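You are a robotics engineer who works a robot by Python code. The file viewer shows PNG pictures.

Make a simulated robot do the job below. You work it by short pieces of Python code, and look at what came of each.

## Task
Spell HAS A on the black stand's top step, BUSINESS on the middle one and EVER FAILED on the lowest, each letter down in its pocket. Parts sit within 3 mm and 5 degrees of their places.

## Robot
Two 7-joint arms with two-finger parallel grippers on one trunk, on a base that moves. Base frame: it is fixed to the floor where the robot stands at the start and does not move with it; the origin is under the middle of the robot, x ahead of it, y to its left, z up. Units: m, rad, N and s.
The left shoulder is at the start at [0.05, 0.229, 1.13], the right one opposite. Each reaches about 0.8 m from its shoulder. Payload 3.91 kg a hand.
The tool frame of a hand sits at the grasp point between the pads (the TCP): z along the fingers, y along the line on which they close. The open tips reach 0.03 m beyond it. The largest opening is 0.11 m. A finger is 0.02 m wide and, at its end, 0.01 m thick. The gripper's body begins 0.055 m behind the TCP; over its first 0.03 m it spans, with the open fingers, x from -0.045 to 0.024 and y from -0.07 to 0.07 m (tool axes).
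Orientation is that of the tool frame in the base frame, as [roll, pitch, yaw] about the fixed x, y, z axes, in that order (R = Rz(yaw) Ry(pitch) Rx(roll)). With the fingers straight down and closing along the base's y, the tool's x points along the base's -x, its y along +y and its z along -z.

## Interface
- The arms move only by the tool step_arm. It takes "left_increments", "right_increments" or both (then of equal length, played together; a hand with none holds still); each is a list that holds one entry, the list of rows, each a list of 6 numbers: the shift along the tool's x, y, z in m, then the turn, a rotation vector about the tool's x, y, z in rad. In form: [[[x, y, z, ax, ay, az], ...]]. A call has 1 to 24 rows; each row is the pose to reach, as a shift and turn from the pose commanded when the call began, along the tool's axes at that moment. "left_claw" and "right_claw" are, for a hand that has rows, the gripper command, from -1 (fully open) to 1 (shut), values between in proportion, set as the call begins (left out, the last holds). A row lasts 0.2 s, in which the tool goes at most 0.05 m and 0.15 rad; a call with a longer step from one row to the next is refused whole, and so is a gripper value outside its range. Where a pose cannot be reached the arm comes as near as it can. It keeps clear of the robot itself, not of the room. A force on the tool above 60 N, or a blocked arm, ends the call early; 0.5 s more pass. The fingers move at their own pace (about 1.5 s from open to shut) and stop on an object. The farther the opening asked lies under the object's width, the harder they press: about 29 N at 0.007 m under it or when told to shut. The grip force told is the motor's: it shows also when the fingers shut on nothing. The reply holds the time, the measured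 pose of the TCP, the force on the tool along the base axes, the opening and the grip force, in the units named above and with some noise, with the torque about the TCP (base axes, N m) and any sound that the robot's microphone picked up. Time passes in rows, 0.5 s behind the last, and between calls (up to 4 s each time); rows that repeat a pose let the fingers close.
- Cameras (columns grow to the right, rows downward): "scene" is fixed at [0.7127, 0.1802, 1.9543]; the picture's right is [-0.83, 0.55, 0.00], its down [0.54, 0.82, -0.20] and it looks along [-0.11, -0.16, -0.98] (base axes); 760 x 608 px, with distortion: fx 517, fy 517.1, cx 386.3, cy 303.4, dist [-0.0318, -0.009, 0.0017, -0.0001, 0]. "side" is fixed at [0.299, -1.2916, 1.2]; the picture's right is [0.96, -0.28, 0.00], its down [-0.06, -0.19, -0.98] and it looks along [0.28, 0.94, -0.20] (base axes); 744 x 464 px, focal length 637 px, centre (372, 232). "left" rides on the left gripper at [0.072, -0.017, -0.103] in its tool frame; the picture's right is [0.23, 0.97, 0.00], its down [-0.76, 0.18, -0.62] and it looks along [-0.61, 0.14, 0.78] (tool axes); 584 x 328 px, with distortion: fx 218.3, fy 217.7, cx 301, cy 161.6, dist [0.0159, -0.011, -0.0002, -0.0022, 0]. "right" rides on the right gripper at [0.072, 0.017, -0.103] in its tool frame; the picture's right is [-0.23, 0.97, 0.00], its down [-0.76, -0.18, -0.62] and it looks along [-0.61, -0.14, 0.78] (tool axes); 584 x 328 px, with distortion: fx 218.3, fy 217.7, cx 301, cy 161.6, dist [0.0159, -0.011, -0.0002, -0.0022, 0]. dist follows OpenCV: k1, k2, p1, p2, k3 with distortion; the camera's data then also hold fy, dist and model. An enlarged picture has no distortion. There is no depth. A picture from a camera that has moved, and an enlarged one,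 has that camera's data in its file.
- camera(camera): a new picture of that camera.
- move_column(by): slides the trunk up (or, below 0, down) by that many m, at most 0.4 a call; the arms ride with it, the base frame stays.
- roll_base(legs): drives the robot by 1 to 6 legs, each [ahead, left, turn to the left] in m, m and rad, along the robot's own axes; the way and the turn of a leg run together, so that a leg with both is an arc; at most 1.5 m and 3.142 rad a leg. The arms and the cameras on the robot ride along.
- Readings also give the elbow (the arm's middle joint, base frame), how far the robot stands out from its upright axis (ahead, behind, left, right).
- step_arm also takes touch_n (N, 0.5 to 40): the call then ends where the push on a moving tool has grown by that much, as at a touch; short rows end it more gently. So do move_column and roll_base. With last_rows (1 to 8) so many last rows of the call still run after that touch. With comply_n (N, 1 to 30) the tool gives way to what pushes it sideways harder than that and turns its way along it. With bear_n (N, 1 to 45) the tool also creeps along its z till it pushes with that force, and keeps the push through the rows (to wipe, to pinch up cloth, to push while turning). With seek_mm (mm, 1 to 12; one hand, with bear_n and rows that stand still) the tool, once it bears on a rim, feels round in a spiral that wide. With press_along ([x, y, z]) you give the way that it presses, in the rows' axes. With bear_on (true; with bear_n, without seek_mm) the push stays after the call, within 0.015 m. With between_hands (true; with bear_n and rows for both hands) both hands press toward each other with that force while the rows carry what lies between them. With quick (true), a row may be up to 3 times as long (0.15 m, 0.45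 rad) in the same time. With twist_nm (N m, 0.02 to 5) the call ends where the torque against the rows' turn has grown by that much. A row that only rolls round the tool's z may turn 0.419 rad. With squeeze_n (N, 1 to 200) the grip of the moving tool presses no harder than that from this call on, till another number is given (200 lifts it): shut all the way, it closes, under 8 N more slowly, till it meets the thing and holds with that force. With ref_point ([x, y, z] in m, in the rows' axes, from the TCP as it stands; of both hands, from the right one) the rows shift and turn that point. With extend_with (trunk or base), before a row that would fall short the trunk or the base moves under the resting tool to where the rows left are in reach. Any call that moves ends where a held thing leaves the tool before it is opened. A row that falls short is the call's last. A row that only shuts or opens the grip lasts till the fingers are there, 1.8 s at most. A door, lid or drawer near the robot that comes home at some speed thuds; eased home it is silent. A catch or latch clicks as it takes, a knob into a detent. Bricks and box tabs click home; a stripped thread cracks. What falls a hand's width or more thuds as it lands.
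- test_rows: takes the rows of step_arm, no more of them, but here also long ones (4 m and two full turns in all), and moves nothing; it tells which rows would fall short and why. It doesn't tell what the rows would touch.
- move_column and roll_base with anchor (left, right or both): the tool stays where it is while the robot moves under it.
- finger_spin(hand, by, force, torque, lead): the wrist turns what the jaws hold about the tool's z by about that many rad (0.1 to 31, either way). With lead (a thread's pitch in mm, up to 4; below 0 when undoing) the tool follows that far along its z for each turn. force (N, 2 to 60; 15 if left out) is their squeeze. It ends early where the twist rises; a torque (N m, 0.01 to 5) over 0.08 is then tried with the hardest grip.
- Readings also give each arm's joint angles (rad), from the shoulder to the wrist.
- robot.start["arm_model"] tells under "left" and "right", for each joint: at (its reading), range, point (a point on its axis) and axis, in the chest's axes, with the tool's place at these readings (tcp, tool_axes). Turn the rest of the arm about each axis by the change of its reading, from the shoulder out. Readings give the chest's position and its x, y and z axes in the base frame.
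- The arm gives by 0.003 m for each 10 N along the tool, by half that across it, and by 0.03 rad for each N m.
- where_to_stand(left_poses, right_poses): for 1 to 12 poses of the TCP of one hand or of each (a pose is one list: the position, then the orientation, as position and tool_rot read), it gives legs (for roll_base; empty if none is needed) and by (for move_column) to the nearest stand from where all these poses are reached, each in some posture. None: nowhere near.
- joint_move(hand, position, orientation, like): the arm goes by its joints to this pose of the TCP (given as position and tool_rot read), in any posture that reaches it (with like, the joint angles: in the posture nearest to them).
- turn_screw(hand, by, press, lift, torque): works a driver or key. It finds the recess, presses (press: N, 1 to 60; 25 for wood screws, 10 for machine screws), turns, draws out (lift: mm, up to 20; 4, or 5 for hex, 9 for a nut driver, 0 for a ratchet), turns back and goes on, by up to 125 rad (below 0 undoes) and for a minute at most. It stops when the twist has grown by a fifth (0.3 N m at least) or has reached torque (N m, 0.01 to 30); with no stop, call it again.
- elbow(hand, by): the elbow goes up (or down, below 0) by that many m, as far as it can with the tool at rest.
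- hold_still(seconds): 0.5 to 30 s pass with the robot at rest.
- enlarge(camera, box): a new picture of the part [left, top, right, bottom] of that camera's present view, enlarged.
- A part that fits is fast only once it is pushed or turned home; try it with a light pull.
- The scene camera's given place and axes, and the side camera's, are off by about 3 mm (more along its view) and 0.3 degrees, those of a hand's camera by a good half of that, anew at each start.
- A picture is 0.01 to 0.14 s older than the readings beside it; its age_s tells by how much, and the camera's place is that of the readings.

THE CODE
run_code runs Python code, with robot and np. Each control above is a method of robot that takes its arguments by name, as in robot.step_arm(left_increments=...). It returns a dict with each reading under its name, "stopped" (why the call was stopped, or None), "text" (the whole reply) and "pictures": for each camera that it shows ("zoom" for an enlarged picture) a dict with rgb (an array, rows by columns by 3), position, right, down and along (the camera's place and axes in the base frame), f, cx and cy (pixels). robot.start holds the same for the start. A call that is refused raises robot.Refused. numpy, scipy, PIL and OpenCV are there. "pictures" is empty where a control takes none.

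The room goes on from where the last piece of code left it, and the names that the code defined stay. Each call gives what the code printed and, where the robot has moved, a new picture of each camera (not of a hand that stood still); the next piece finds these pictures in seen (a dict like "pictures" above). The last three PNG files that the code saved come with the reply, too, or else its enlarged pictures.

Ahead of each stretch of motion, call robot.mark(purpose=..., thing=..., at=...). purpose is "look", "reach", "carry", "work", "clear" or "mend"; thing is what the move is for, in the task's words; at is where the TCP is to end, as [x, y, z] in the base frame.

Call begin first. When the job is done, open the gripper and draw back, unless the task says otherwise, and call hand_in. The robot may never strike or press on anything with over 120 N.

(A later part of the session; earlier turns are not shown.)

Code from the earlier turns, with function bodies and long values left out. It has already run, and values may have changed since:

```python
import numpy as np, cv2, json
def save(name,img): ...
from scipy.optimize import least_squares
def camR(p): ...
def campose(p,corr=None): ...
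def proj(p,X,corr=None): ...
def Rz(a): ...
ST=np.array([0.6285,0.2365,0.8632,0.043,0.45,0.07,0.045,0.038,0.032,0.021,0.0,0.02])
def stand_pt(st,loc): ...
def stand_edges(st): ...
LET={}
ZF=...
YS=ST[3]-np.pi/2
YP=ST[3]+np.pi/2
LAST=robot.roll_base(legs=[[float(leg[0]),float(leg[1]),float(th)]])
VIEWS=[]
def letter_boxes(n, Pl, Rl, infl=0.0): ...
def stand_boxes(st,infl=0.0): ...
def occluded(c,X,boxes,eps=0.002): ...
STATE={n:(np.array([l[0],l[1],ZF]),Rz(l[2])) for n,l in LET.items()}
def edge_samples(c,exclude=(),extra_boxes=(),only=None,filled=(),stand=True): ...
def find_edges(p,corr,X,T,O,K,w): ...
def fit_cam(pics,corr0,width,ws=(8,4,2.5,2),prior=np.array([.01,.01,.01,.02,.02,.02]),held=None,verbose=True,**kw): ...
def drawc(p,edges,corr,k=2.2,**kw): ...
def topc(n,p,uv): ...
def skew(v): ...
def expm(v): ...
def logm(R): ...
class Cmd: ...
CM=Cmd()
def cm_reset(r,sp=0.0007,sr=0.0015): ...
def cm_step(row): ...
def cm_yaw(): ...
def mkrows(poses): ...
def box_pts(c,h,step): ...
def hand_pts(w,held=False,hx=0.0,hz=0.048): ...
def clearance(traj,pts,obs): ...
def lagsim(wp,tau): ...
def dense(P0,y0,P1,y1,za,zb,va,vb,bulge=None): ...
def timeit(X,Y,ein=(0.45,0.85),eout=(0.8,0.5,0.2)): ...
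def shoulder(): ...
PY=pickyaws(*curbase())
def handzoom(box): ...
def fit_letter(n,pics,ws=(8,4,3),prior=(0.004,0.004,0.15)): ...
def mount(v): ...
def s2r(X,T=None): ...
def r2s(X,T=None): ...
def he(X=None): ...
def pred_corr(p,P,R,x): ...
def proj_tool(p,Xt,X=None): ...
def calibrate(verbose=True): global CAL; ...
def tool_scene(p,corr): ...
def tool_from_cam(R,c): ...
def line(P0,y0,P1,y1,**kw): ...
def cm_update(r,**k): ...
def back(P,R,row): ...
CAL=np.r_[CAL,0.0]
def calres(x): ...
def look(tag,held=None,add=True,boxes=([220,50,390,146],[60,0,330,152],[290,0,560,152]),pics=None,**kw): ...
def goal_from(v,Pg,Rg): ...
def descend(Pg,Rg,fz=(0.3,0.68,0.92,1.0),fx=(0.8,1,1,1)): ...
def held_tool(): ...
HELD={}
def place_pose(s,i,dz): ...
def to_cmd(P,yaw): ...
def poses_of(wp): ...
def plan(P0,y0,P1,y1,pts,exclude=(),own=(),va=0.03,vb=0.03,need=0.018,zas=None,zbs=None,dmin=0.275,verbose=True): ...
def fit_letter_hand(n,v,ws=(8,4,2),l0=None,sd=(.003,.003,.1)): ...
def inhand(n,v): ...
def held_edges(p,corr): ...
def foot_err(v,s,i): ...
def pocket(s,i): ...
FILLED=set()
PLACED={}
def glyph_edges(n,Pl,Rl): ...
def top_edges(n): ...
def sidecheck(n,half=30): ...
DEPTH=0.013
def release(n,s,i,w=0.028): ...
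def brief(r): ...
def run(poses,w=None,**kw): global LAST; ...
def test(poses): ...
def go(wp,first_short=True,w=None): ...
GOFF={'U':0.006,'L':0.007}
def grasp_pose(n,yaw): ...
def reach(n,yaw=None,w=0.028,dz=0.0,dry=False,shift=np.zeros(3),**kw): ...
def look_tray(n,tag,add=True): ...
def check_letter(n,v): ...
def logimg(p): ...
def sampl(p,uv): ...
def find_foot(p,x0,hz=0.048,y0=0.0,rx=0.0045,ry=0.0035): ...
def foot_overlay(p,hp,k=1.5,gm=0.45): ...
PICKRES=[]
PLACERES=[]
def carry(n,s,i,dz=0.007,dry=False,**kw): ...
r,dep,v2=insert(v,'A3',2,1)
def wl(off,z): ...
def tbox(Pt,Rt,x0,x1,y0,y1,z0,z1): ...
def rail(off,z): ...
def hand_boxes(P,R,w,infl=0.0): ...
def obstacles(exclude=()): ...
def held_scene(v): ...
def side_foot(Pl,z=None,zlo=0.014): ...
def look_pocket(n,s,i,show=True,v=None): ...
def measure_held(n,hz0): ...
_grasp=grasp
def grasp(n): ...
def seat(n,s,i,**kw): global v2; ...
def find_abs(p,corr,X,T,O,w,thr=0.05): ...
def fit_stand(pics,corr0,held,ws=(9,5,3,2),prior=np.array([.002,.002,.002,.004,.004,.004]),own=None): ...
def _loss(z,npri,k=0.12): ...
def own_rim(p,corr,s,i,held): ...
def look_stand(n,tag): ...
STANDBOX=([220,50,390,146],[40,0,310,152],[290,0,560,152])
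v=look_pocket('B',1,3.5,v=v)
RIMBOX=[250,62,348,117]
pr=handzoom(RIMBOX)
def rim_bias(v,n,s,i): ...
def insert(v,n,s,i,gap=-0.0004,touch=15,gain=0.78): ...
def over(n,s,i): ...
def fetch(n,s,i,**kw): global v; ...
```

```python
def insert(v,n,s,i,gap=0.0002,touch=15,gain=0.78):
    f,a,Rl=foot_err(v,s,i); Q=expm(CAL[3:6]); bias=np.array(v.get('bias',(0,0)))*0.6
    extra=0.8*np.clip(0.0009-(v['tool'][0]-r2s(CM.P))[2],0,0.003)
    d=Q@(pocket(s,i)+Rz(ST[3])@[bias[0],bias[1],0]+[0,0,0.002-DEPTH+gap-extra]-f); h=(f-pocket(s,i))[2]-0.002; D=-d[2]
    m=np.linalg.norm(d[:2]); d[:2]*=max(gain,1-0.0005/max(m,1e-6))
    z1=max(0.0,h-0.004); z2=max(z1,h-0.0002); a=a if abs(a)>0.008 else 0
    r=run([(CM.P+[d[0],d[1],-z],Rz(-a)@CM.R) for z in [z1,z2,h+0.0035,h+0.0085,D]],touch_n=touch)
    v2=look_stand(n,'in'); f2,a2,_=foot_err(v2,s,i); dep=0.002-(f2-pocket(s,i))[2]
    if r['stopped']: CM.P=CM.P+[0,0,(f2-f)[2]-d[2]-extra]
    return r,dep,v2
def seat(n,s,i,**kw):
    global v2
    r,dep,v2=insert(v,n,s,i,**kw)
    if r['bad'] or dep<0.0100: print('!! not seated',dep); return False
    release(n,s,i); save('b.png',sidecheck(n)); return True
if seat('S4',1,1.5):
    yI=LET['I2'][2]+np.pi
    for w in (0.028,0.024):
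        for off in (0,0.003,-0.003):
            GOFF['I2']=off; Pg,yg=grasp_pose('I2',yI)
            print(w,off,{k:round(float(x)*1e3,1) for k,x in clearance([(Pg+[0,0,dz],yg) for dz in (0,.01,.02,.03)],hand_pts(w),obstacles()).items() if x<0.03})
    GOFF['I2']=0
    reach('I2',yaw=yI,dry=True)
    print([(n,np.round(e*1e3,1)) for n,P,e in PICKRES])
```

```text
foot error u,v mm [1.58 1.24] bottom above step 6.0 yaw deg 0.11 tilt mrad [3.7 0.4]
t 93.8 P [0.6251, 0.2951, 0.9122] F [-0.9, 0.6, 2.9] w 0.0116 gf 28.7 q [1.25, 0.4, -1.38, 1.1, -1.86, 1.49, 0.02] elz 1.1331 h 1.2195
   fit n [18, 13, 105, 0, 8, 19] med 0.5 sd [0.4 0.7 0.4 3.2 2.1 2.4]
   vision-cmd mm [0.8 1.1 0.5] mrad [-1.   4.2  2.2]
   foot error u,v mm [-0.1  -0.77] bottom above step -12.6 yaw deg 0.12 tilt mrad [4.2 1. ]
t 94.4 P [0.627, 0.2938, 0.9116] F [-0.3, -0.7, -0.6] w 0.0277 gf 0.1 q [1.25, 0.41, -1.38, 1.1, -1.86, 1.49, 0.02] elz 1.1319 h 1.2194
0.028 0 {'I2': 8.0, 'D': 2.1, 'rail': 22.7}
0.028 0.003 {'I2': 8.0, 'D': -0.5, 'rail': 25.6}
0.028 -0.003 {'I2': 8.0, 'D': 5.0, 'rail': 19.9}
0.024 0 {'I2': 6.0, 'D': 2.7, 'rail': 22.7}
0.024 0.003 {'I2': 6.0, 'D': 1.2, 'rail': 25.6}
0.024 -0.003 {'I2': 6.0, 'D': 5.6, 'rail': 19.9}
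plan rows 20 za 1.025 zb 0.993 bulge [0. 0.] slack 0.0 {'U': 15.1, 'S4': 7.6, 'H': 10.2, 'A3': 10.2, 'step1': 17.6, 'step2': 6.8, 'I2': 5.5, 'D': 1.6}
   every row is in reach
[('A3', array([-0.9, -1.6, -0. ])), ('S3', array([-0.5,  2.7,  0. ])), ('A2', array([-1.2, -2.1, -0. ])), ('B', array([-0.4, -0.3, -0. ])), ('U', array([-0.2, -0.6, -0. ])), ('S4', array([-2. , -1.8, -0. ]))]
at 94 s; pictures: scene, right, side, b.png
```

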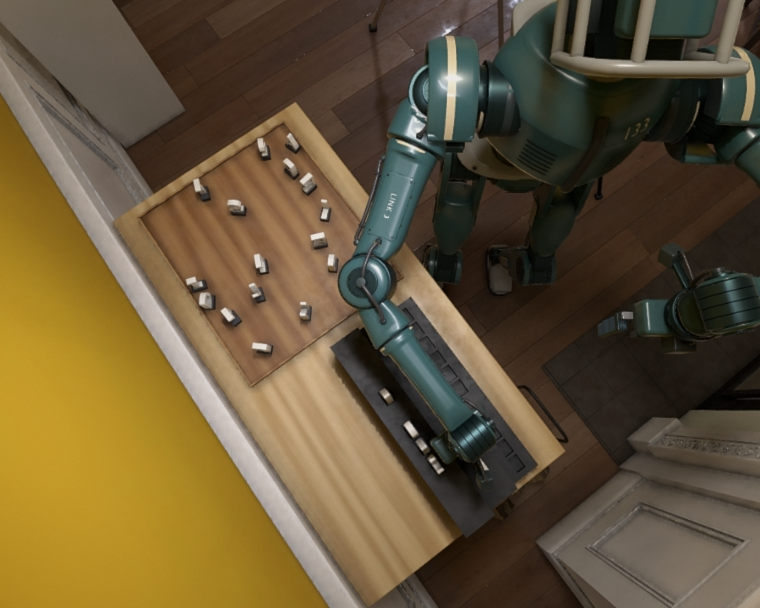

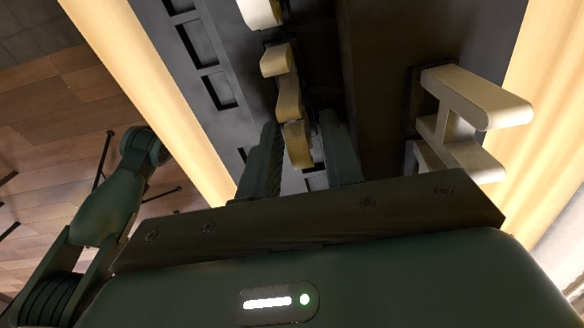

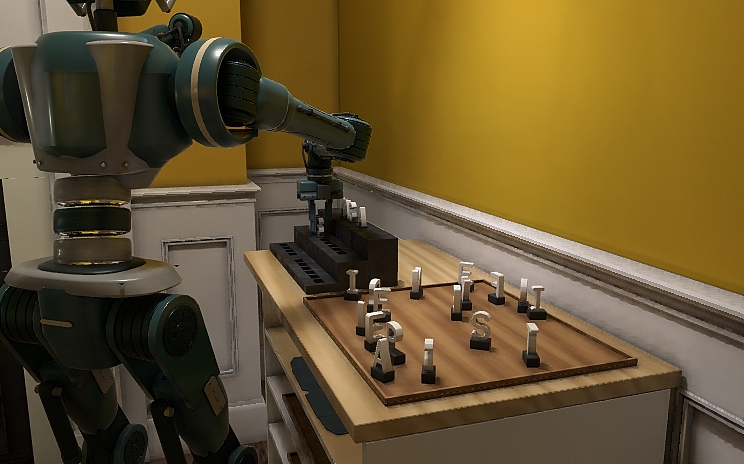

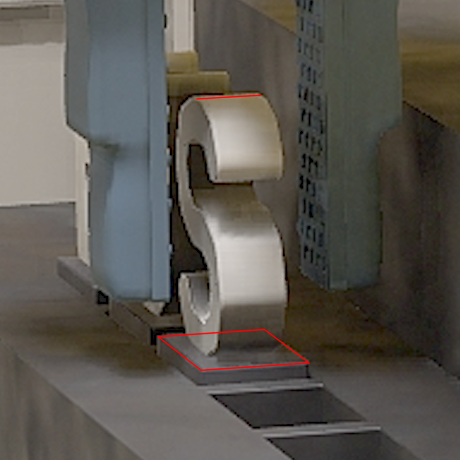

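```python
GOFF['I2']=-0.005; FOOTBOX=[255,72,353,127]; PSH=np.array([-0.0009,-0.001,0.0])
fetch('I2',1,0.5,yaw=yI,shift=PSH)
```

```text
plan rows 20 za 1.025 zb 0.978 bulge [0. 0.] slack 0.0006 {'U': 15.1, 'S4': 7.6, 'H': 10.2, 'A3': 10.2, 'step1': 17.6, 'step2': 6.8, 'rail': 18.9, 'I2': 6.1, 'D': 4.8}
   every row is in reach
t 98.8 P [0.9229, -0.283, 0.8643] F [0.1, 0.5, -0.5] w 0.0277 gf 0.1 q [0.91, 1.49, -1.54, 0.83, -1.15, 1.08, -2.66] elz 1.1875 h 1.217
   before closing [ 3.2 -0.1 46.4] (np.float64(0.52), np.float64(0.0), np.float64(0.37))
t 99.6 P [0.9221, -0.282, 0.8645] F [-0.1, -0.6, 0.5] w 0.0115 gf 29.0 q [0.91, 1.49, -1.54, 0.84, -1.15, 1.08, -2.66] elz 1.1875 h 1.217
   held [ 3.4 -0.2 46.4] (np.float64(0.55), np.float64(0.02), np.float64(0.36))
plan rows 19 za 0.973 zb 1.069 bulge [0. 0.] slack 0.001 {'D': 10.8, 'rail': 18.9, 'S4': 8.7, 'step2': 18.7, 'step1': 7.7}
   every row is in reach
t 103.8 P [0.6259, 0.2508, 0.9329] F [0.5, -0.2, 0.9] w 0.0115 gf 29.5 q [1.25, 0.57, -1.37, 1.36, -1.84, 1.54, 0.12] elz 1.1417 h 1.221
   fit n [58, 15, 112, 0, 17, 22] med 0.44 sd [0.4 0.8 0.3 3.3 1.7 2.4]
   vision-cmd mm [-2.1  0.5 -2.4] mrad [-2.2  2.8 -1.6]
   side: dz 1.9 du -0.4 (0.61, -0.06)
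   foot error u,v mm [-2.45 -0.08] bottom above step 7.2 yaw deg -0.09 tilt mrad [2.8 2.2]
   foot-cmd [-2.3  0.4 -2.5] hp [ 4.1 -0.3 44.5]
   rim {'+v': (-0.5, 0.49, 9), '+u': (-0.05, 0.3, 61)} bias [ 0.12 -0.33]
at 104 s; pictures: scene, right, side, a.png
```

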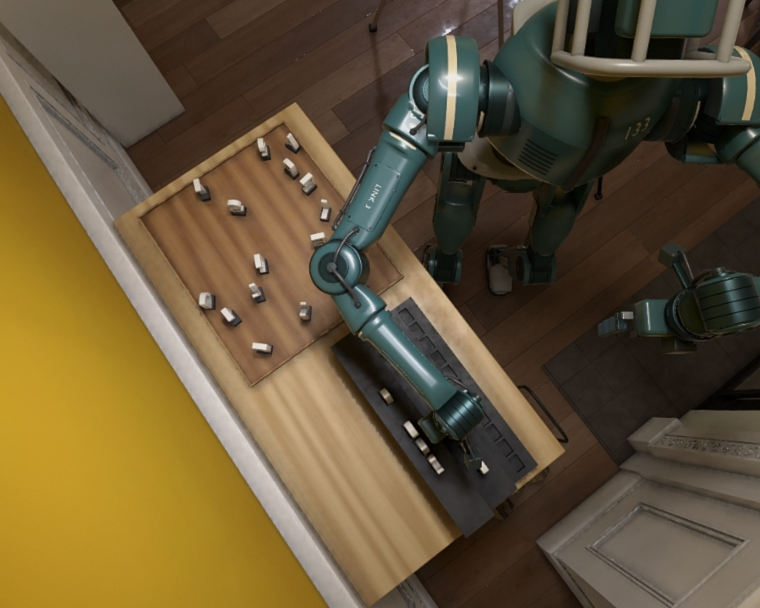

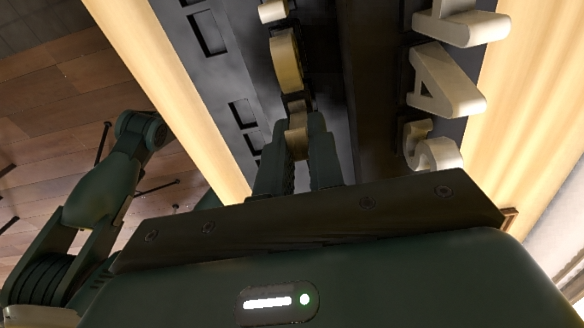

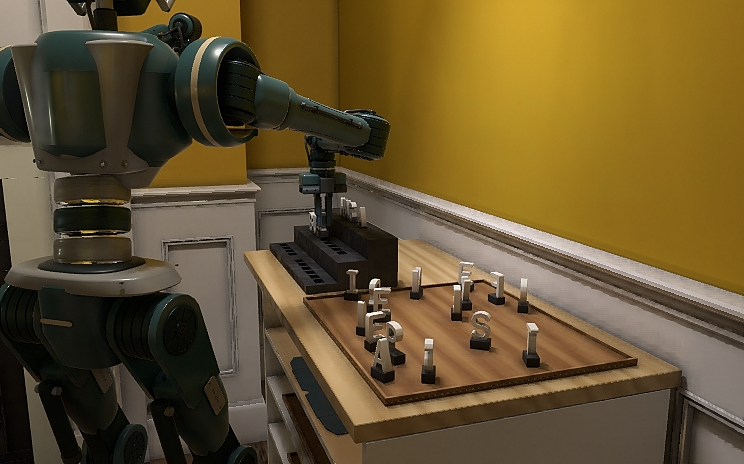

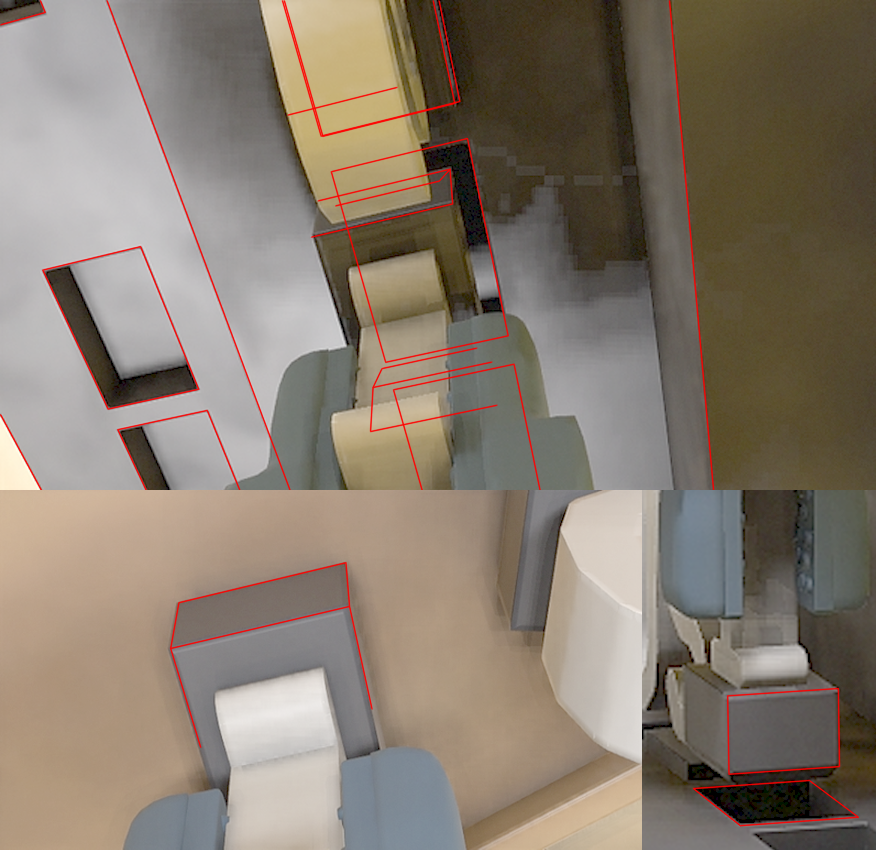

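```python
if seat('I2',1,0.5): fetch('N',1,-0.5,shift=PSH)
```

```text
foot error u,v mm [-2.45 -0.08] bottom above step 7.2 yaw deg -0.09 tilt mrad [2.8 2.2]
t 105.2 P [0.629, 0.2514, 0.9115] F [-2.1, -1.3, 4.4] w 0.0115 gf 28.6 q [1.22, 0.56, -1.38, 1.32, -1.86, 1.5, 0.09] elz 1.1302 h 1.2202
   fit n [39, 13, 104, 0, 3, 19] med 0.5 sd [0.5 0.8 0.5 3.2 2.5 2.5]
   vision-cmd mm [-1.   0.8  0.5] mrad [-1.8  5.2 -1.3]
   foot error u,v mm [0.55 0.11] bottom above step -12.3 yaw deg -0.07 tilt mrad [5.2 1.8]
t 106.2 P [0.6293, 0.2515, 0.9111] F [-0.4, -0.3, 0.0] w 0.0283 gf 0.1 q [1.22, 0.56, -1.38, 1.32, -1.86, 1.5, 0.09] elz 1.1302 h 1.2208
plan rows 14 za 1.009 zb 1.023 bulge [0. 0.] slack 0.0006 {'A2': 19.4, 'S3': 7.8, 'S4': 18.6, 'I2': 5.4, 'A3': 7.8, 'step1': 16.7, 'step2': 4.2, 'N': 5.9}
   every row is in reach
t 109.4 P [0.7474, -0.0923, 0.8652] F [-0.6, 0.0, 0.4] w 0.0283 gf 0.0 q [0.89, 1.55, -1.42, 1.81, -1.73, 1.05, 0.3] elz 1.2065 h 1.2208
   before closing [-0.3  0.7 47.1] (np.float64(0.67), np.float64(-0.21), np.float64(0.5))
t 110.1 P [0.7474, -0.0924, 0.8652] F [-0.7, -0.1, -0.4] w 0.0117 gf 29.2 q [0.89, 1.55, -1.42, 1.81, -1.73, 1.05, 0.3] elz 1.2065 h 1.2208
   held [-0.4 -0.4 47.1] (np.float64(0.65), np.float64(-0.23), np.float64(0.46))
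plan rows 13 za 1.003 zb 1.01 bulge [0. 0.] slack 0.0005 {'step2': 17.8, 'step1': 7.9, 'I2': 9.3}
   every row is in reach
t 113.2 P [0.6302, 0.2162, 0.9346] F [-0.2, 0.3, -1.0] w 0.0116 gf 29.0 q [1.2, 0.68, -1.33, 1.51, -1.85, 1.55, 0.14] elz 1.1355 h 1.2218
   fit n [69, 15, 114, 0, 8, 22] med 0.39 sd [0.4 0.7 0.4 2.9 1.9 2. ]
   vision-cmd mm [-0.2  1.3 -1.7] mrad [-1.   1.2  0.8]
   side: dz 2.1 du -0.6 (0.66, -0.01)
   foot error u,v mm [0.27 1.11] bottom above step 8.3 yaw deg 0.05 tilt mrad [1.2 1. ]
   foot-cmd [-0.3  1.2 -1.7] hp [ 0.4 -0.3 45. ]
   rim {'+v': (-0.4, 0.44, 15)} bias [ 0.   -0.23]
at 113 s; pictures: scene, right, side, b.png, a.png
```

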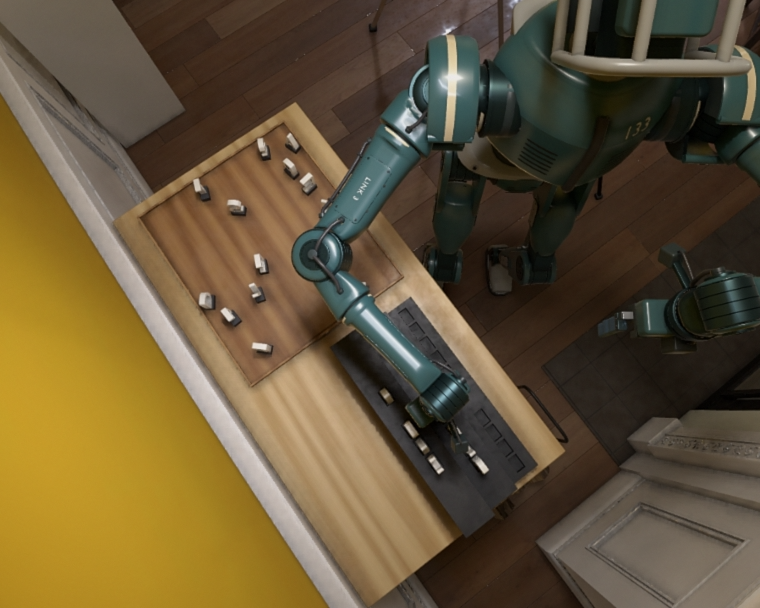

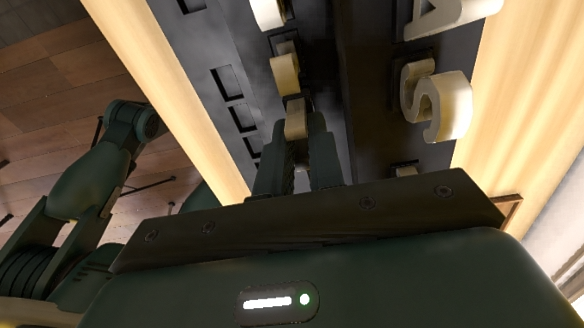

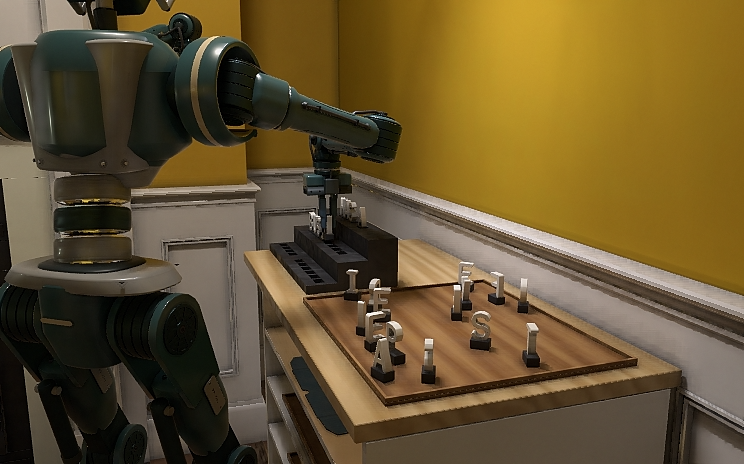

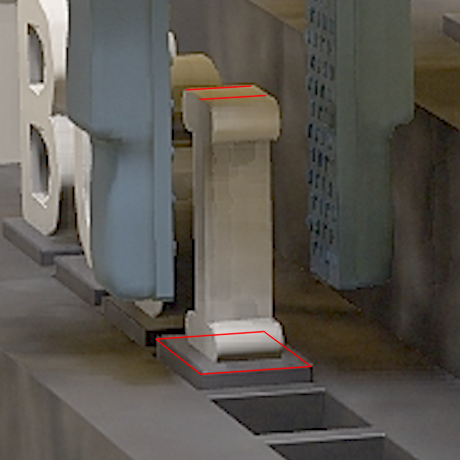

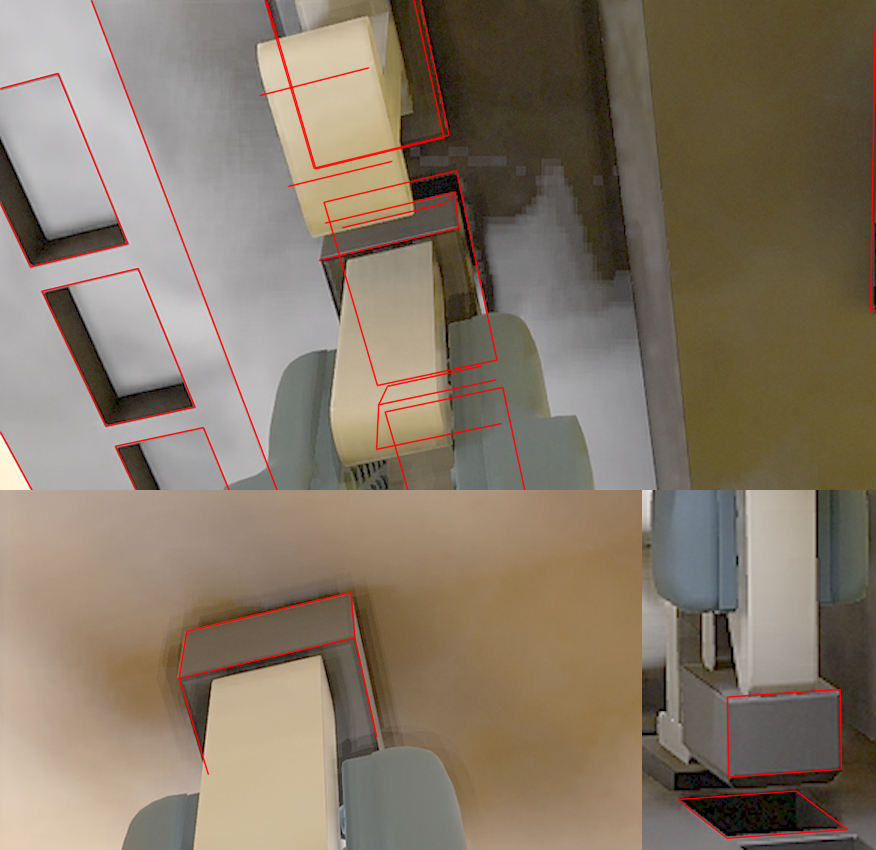

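```python
def grasp(n): return _grasp(n,hz_=float(r2s(CM.P)[2]-ZF-0.0027))
PSH=np.array([-0.0009,-0.0008,0.003])
def roundtrip(n,s,i,yaw,yp=None):
    Pg,yg=to_cmd(*grasp_pose(n,yaw)); Pg=Pg+PSH; K=s2r(pocket(s,i)+[0,0,0.051]); yp=YP if yp is None else yp
    a,ok=plan(CM.P,cm_yaw(),Pg,yg,hand_pts(0.028),verbose=False); b,ok2=plan(Pg,yg,K+[0,0,0.02],yp,hand_pts(0.012,True),exclude=(n,),va=0.025,vb=0.008,verbose=False)
    sub=lambda w:[w[int(round(k))] for k in np.linspace(1,len(w)-1,11)]
    print(n,round(np.degrees(yg-YP)),len(a),len(b),round(ok,4),round(ok2,4),test(poses_of(sub(a)+sub(b)+[(K,yp)])).split('; with ext')[0])
if seat('N',1,-0.5):
    for n in ('E1','E3','E2','E4'): roundtrip(n,1,-1.5,PY[n][0])
```

```text
foot error u,v mm [0.27 1.11] bottom above step 8.3 yaw deg 0.05 tilt mrad [1.2 1. ]
t 114.5 P [0.6303, 0.2156, 0.9139] F [-0.5, -1.2, 4.0] w 0.0116 gf 28.9 q [1.17, 0.68, -1.35, 1.49, -1.88, 1.51, 0.13] elz 1.1252 h 1.2219
   fit n [53, 13, 106, 0, 4, 19] med 0.42 sd [0.4 0.6 0.3 2.8 1.9 1.9]
   vision-cmd mm [0.2 0.7 0.9] mrad [-1.4  1.7 -0.9]
   foot error u,v mm [ 0.34 -0.53] bottom above step -12.2 yaw deg -0.05 tilt mrad [1.7 1.4]
t 115.5 P [0.6304, 0.2156, 0.9138] F [0.0, 0.5, 0.1] w 0.0274 gf 0.1 q [1.17, 0.68, -1.35, 1.49, -1.88, 1.51, 0.13] elz 1.1252 h 1.2218
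E1 100 19 17 0.0007 0.0012 every row is in reach
E3 -205 30 29 0.0 0.0012 every row is in reach
E2 68 14 13 0.0002 0.0003 every row is in reach
E4 47 14 14 0.0007 0.0018 every row is in reach
at 116 s; pictures: scene, right, side, b.png
```

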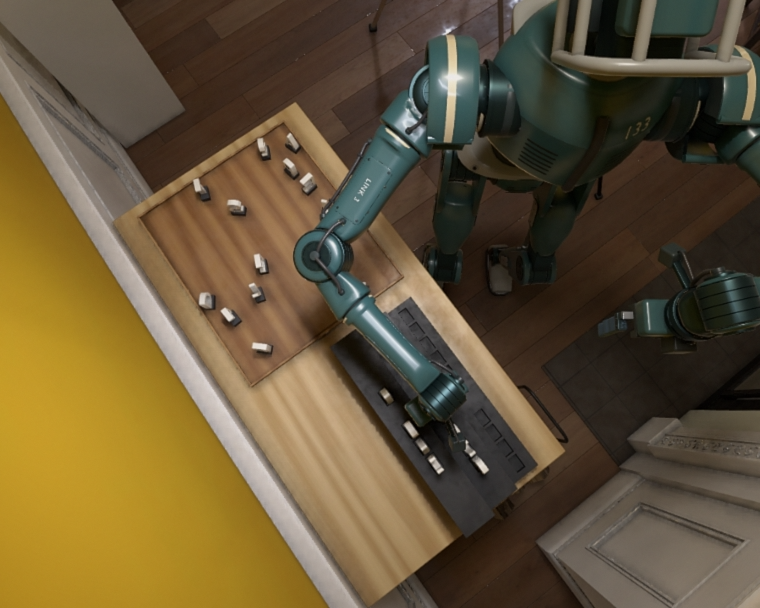

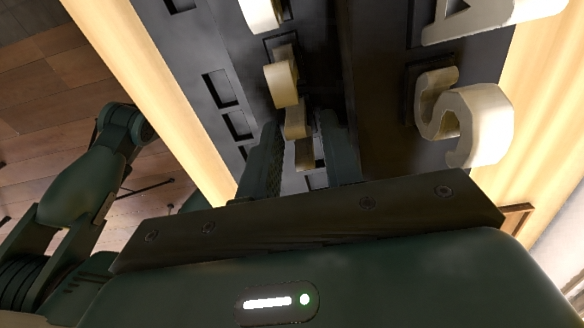

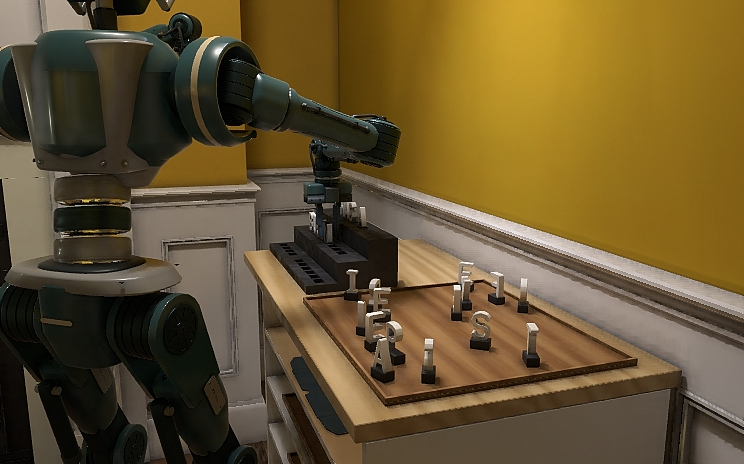

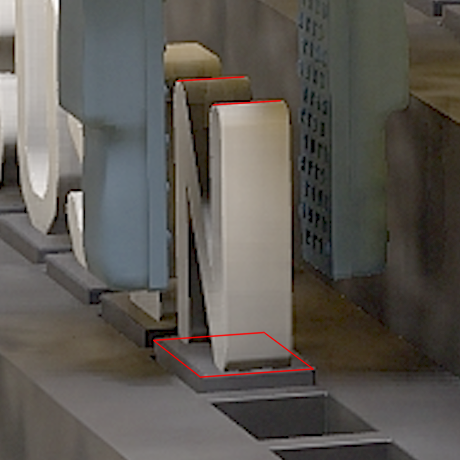

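```python
fetch('E1',1,-1.5,shift=PSH)
```

```text
plan rows 19 za 1.024 zb 0.98 bulge [ 0.09 -0.01] slack 0.0007 {'A2': 19.3, 'S3': 9.0, 'I2': 20.0, 'N': 6.8, 'step1': 16.8, 'step2': 5.7, 'P': 14.3, 'E1': 5.6}
   every row is in reach
t 119.8 P [0.5826, -0.3432, 0.8695] F [0.4, 0.0, -0.1] w 0.0274 gf 0.1 q [0.92, 2.28, -2.13, 2.21, -1.94, 0.48, -2.38] elz 1.3252 h 1.2223
   before closing [-0.9  0.5 48.3] (np.float64(0.34), np.float64(0.01), np.float64(0.55))
t 120.5 P [0.5827, -0.3431, 0.8694] F [-0.8, 0.3, -0.3] w 0.0115 gf 29.4 q [0.92, 2.28, -2.13, 2.21, -1.94, 0.48, -2.38] elz 1.3252 h 1.2223
   held [-1.3 -0.2 48.3] (np.float64(0.37), np.float64(-0.09), np.float64(0.59))
plan rows 17 za 0.945 zb 1.026 bulge [ 0.08 -0.01] slack 0.0001 {'step2': 17.4, 'N': 8.2, 'step1': 7.8}
   every row is in reach
t 124.3 P [0.6334, 0.178, 0.9352] F [0.9, 0.6, -0.4] w 0.0115 gf 29.1 q [1.02, 0.76, -1.11, 1.66, -1.95, 1.66, 0.13] elz 1.1049 h 1.2217
   fit n [72, 16, 136, 0, 11, 22] med 0.39 sd [0.4 0.8 0.3 3.1 1.7 2.3]
   vision-cmd mm [ 0.1  0.4 -1.3] mrad [-1.   3.6  1.6]
   side: dz 0.3 du -0.2 (0.67, -0.11)
   foot error u,v mm [ 0.85 -0.27] bottom above step 6.8 yaw deg 0.09 tilt mrad [3.6 1. ]
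   foot-cmd [-0.1  0.3 -1.3] hp [-1.1 -0.3 48. ]
   rim {'+v': (-0.5, 0.43, 10), '+u': (-0.25, 0.5, 4)} bias [ 0.   -0.33]
at 124 s; pictures: scene, right, side, a.png
```

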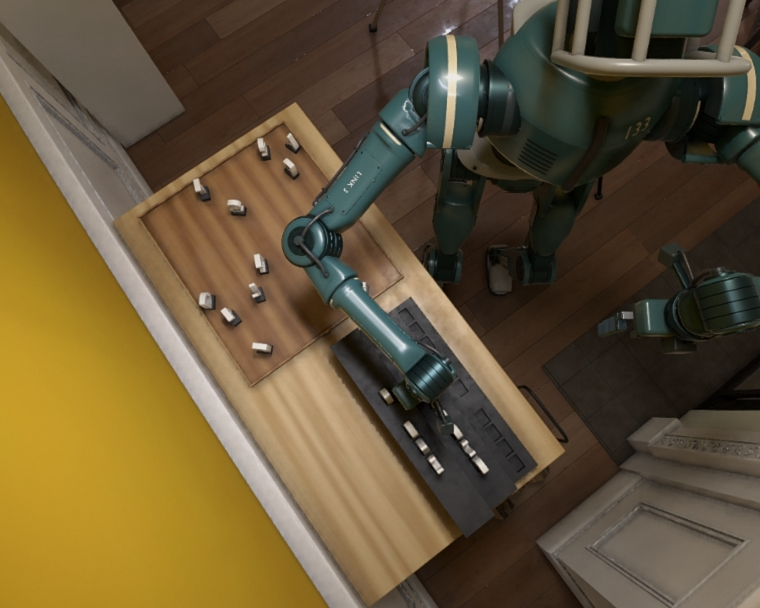

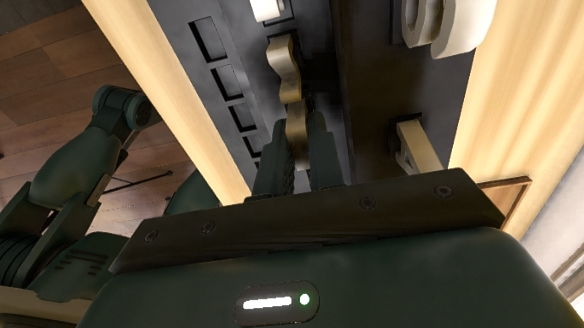

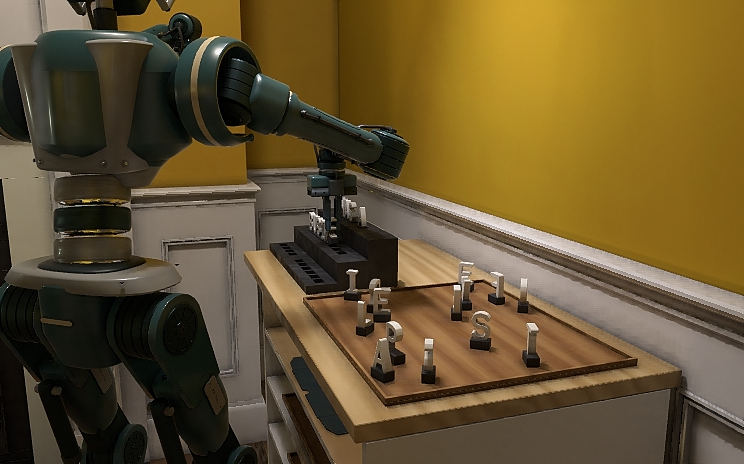

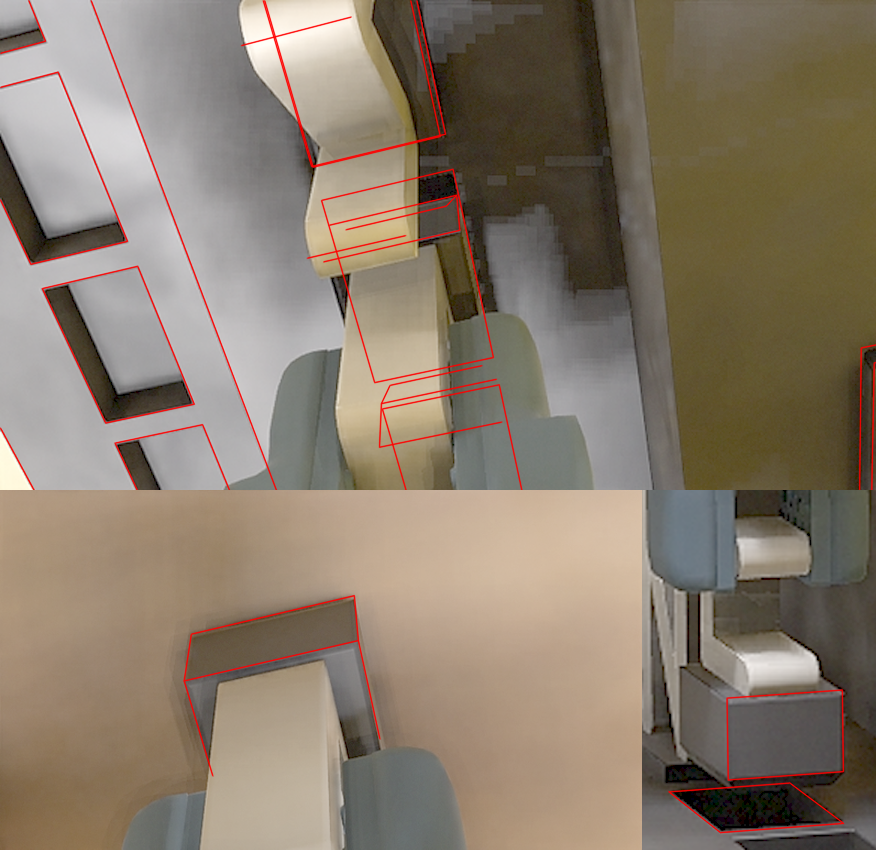

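```python
if seat('E1',1,-1.5): fetch('S2',1,-2.5,shift=PSH)
```

```text
foot error u,v mm [ 0.85 -0.27] bottom above step 6.8 yaw deg 0.09 tilt mrad [3.6 1. ]
t 125.7 P [0.6314, 0.1786, 0.9178] F [0.7, -1.2, 3.1] w 0.0115 gf 29.0 q [1.0, 0.76, -1.13, 1.63, -1.98, 1.62, 0.12] elz 1.0984 h 1.2218
   fit n [53, 13, 126, 0, 8, 19] med 0.45 sd [0.4 0.7 0.3 3.1 1.8 2.3]
   vision-cmd mm [0.  0.8 1.1] mrad [-0.7  3.3  1.5]
   foot error u,v mm [0.18 0.24] bottom above step -12.2 yaw deg 0.09 tilt mrad [3.3 0.7]
t 126.7 P [0.6314, 0.1786, 0.9178] F [0.0, -0.5, -0.6] w 0.0276 gf 0.2 q [1.0, 0.76, -1.13, 1.63, -1.98, 1.62, 0.12] elz 1.0979 h 1.2217
plan rows 17 za 0.981 zb 0.95 bulge [0. 0.] slack 0.0004 {'A2': 11.2, 'E1': 6.4, 'N': 14.4, 'step1': 19.7, 'step2': 6.7, 'S2': 4.8}
   every row is in reach
t 130.5 P [0.7492, -0.388, 0.8683] F [0.7, 0.3, 0.1] w 0.0276 gf 0.1 q [0.96, 2.04, -1.93, 1.6, -1.18, 0.68, -2.23] elz 1.2845 h 1.2196
   before closing [-1.7  0.1 48.3] (np.float64(0.54), np.float64(-0.01), np.float64(0.46))
t 131.3 P [0.7495, -0.3876, 0.8685] F [0.0, 0.0, 0.9] w 0.0119 gf 29.0 q [0.96, 2.04, -1.93, 1.6, -1.18, 0.68, -2.23] elz 1.2845 h 1.2196
   held [-1.7 -0.5 48.3] (np.float64(0.57), np.float64(0.0), np.float64(0.55))
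plan rows 16 za 0.945 zb 1.01 bulge [0. 0.] slack 0.0003 {'step2': 18.3, 'E1': 8.1, 'step1': 7.6}
   every row is in reach
t 134.9 P [0.6345, 0.139, 0.9353] F [0.6, -0.6, 0.2] w 0.0119 gf 29.2 q [0.9, 0.86, -0.99, 1.78, -1.97, 1.69, 0.13] elz 1.0989 h 1.2222
   fit n [69, 15, 144, 0, 13, 22] med 0.44 sd [0.4 0.7 0.3 2.9 1.8 2.1]
   vision-cmd mm [ 1.1 -0.2 -1.8] mrad [-2.6  3.6  0.2]
   side: dz 1.9 du -0.6 (0.64, -0.14)
   foot error u,v mm [ 0.98 -0.3 ] bottom above step 7.7 yaw deg 0.01 tilt mrad [3.6 2.6]
   foot-cmd [ 0.9 -0.4 -1.8] hp [-1.  -0.3 46.4]
   rim {'+v': (-0.45, 0.48, 16), '+u': (-0.25, 0.5, 4)} bias [ 0.   -0.28]
at 135 s; pictures: scene, right, side, b.png, a.png
```

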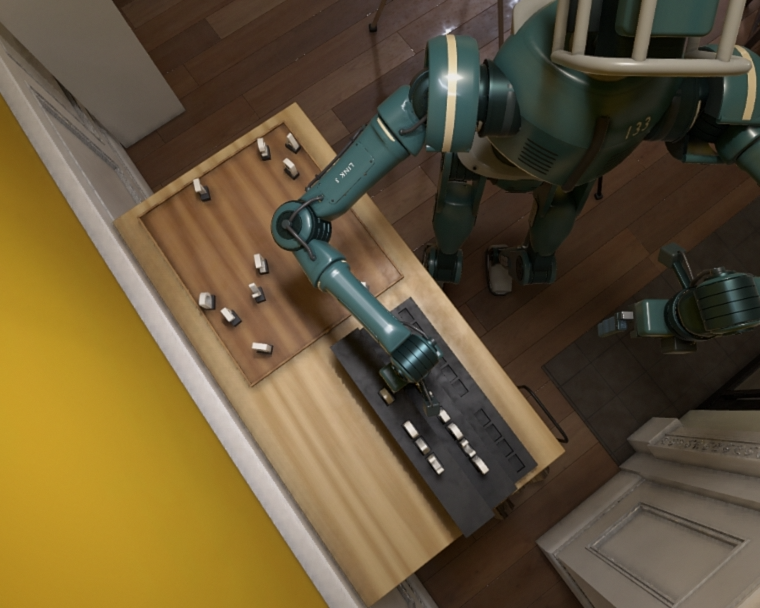

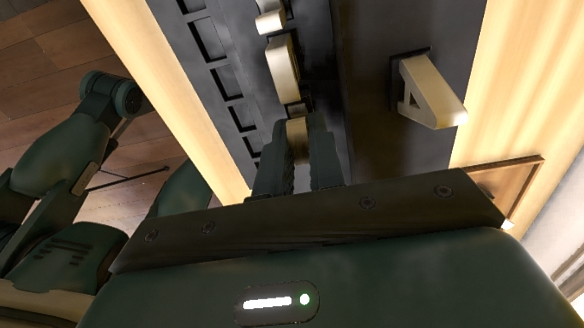

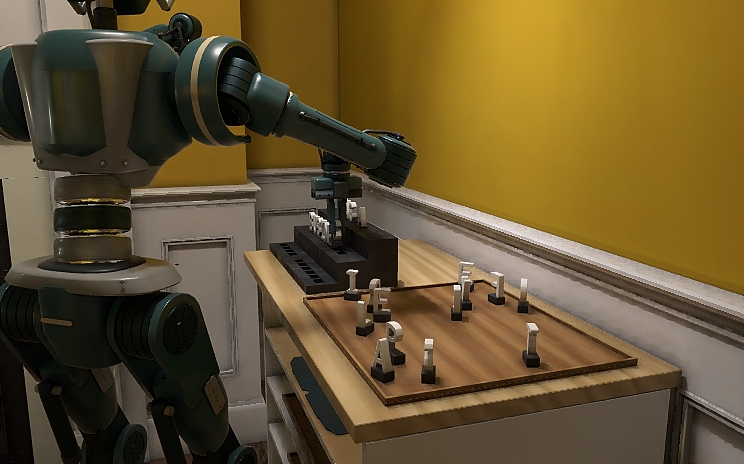

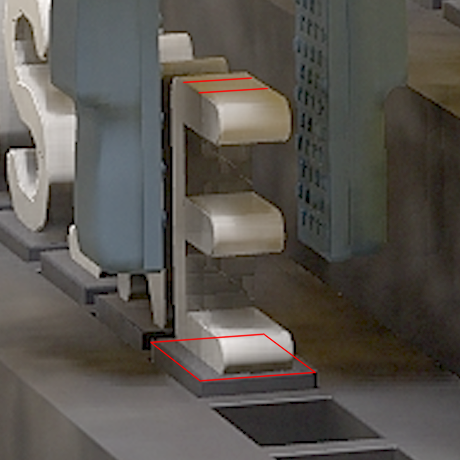

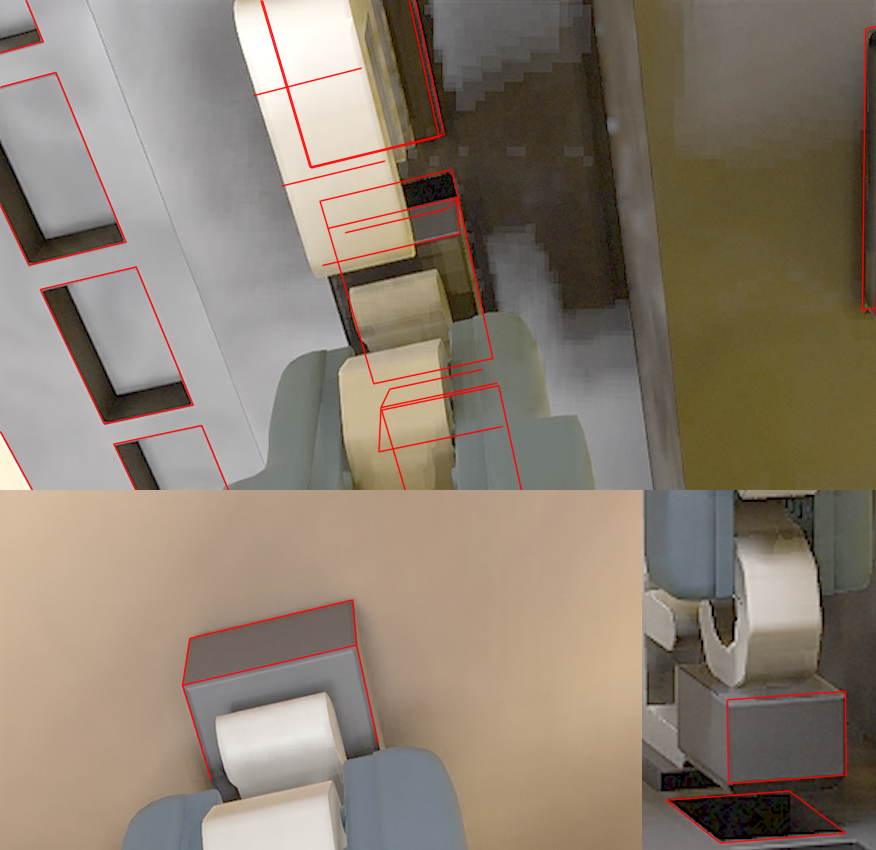

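```python
if seat('S2',1,-2.5): roundtrip('S1',1,-3.5,PY['S1'][0])
```

```text
foot error u,v mm [ 0.98 -0.3 ] bottom above step 7.7 yaw deg 0.01 tilt mrad [3.6 2.6]
t 136.3 P [0.6322, 0.139, 0.915] F [0.9, -1.2, 5.1] w 0.0119 gf 28.8 q [0.87, 0.85, -1.01, 1.76, -2.01, 1.65, 0.12] elz 1.0893 h 1.222
   fit n [55, 13, 136, 0, 9, 18] med 0.47 sd [0.4 0.6 0.3 2.9 1.9 2.2]
   vision-cmd mm [0.2 0.3 1.1] mrad [-2.2  2.3  0.3]
   foot error u,v mm [-0.52  0.37] bottom above step -12.1 yaw deg 0.02 tilt mrad [2.3 2.2]
t 137.2 P [0.6323, 0.139, 0.915] F [-0.2, 0.2, -0.7] w 0.0277 gf 0.1 q [0.87, 0.85, -1.01, 1.76, -2.0, 1.65, 0.12] elz 1.0893 h 1.2219
S1 -26 18 17 0.0001 0.0015 every row is in reach
at 137 s; pictures: scene, right, side, b.png
```

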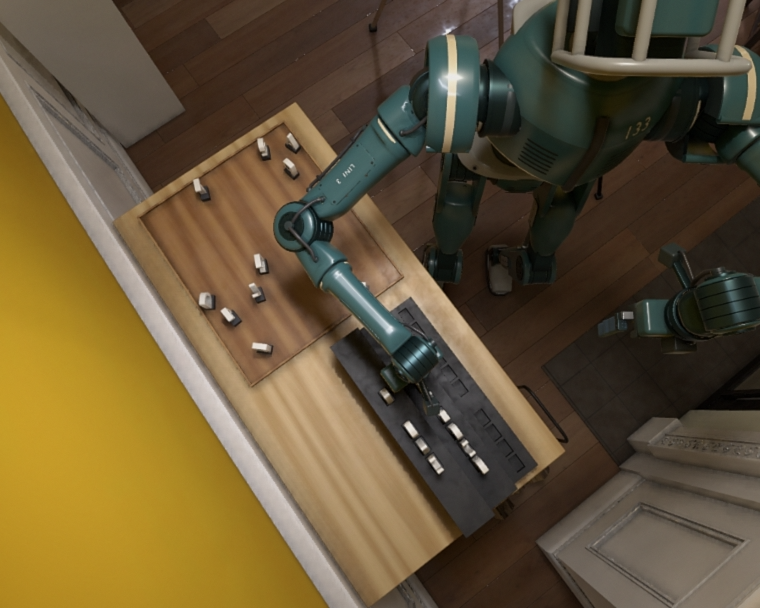

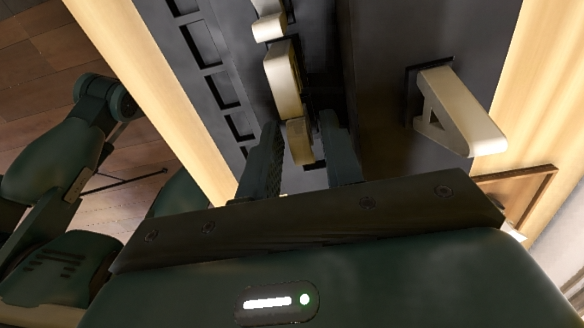

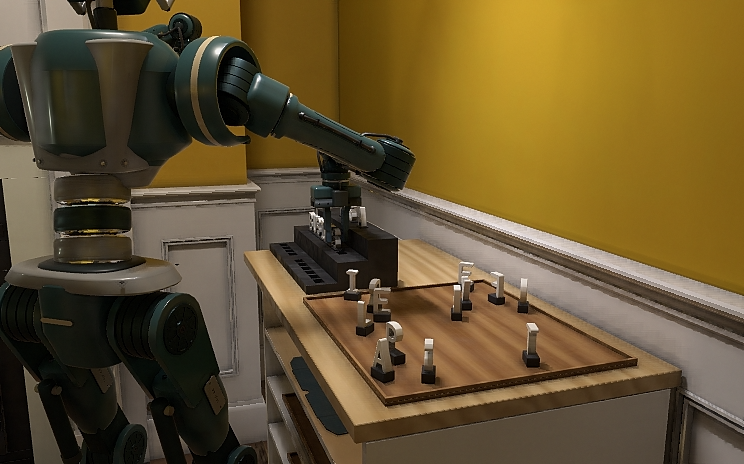

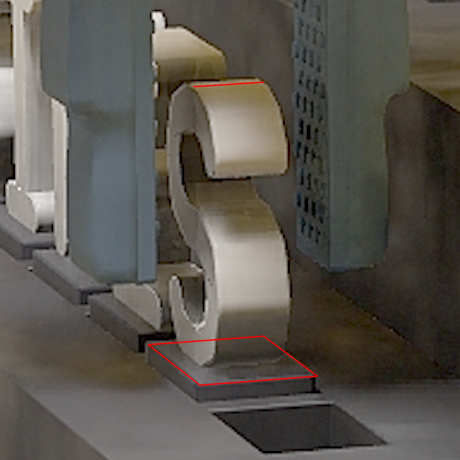

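```python
fetch('S1',1,-3.5,shift=PSH)
```

```text
plan rows 18 za 0.98 zb 0.935 bulge [ 0.04 -0.  ] slack 0.0001 {'A2': 10.6, 'E1': 14.1, 'S2': 7.0, 'step1': 18.2, 'step2': 6.9, 'S1': 6.0}
   every row is in reach
t 141.3 P [0.6238, -0.4798, 0.8689] F [0.6, -0.3, -0.9] w 0.0277 gf 0.1 q [1.04, 2.35, -2.24, 1.75, -1.13, 0.52, -1.21] elz 1.314 h 1.2218
   before closing [ 1.4 -0.5 48.3] (np.float64(0.37), np.float64(-0.09), np.float64(0.6))
t 142.0 P [0.6238, -0.4797, 0.8687] F [0.4, 1.3, 0.8] w 0.0117 gf 29.1 q [1.03, 2.35, -2.24, 1.75, -1.13, 0.51, -1.2] elz 1.313 h 1.2218
   held [ 1.2 -0.3 48.3] (np.float64(0.36), np.float64(-0.06), np.float64(0.63))
plan rows 17 za 0.945 zb 0.995 bulge [ 0.03 -0.  ] slack 0.0001 {'step2': 18.1, 'S2': 7.5, 'step1': 7.6}
   every row is in reach
t 145.9 P [0.6343, 0.1003, 0.9354] F [0.3, -1.0, -0.5] w 0.0117 gf 29.0 q [-1.04, 2.38, 0.5, 1.92, -1.37, 0.82, 0.21] elz 1.3249 h 1.2245
   fit n [82, 16, 145, 0, 20, 23] med 0.46 sd [0.5 0.7 0.3 2.8 1.9 2.1]
   vision-cmd mm [-1.   1.5 -0.9] mrad [ 0.1  4.5 -2.7]
   side: dz 0.6 du -0.3 (0.68, -0.12)
   foot error u,v mm [-1.52  1.85] bottom above step 7.3 yaw deg -0.16 tilt mrad [ 4.5 -0.1]
   foot-cmd [-1.3  1.5 -0.9] hp [ 1.5 -0.3 47.7]
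   rim {'+v': (-0.3, 0.41, 9), '+u': (-0.15, 0.39, 54)} bias [ 0.02 -0.13]
at 146 s; pictures: scene, right, side, a.png
```

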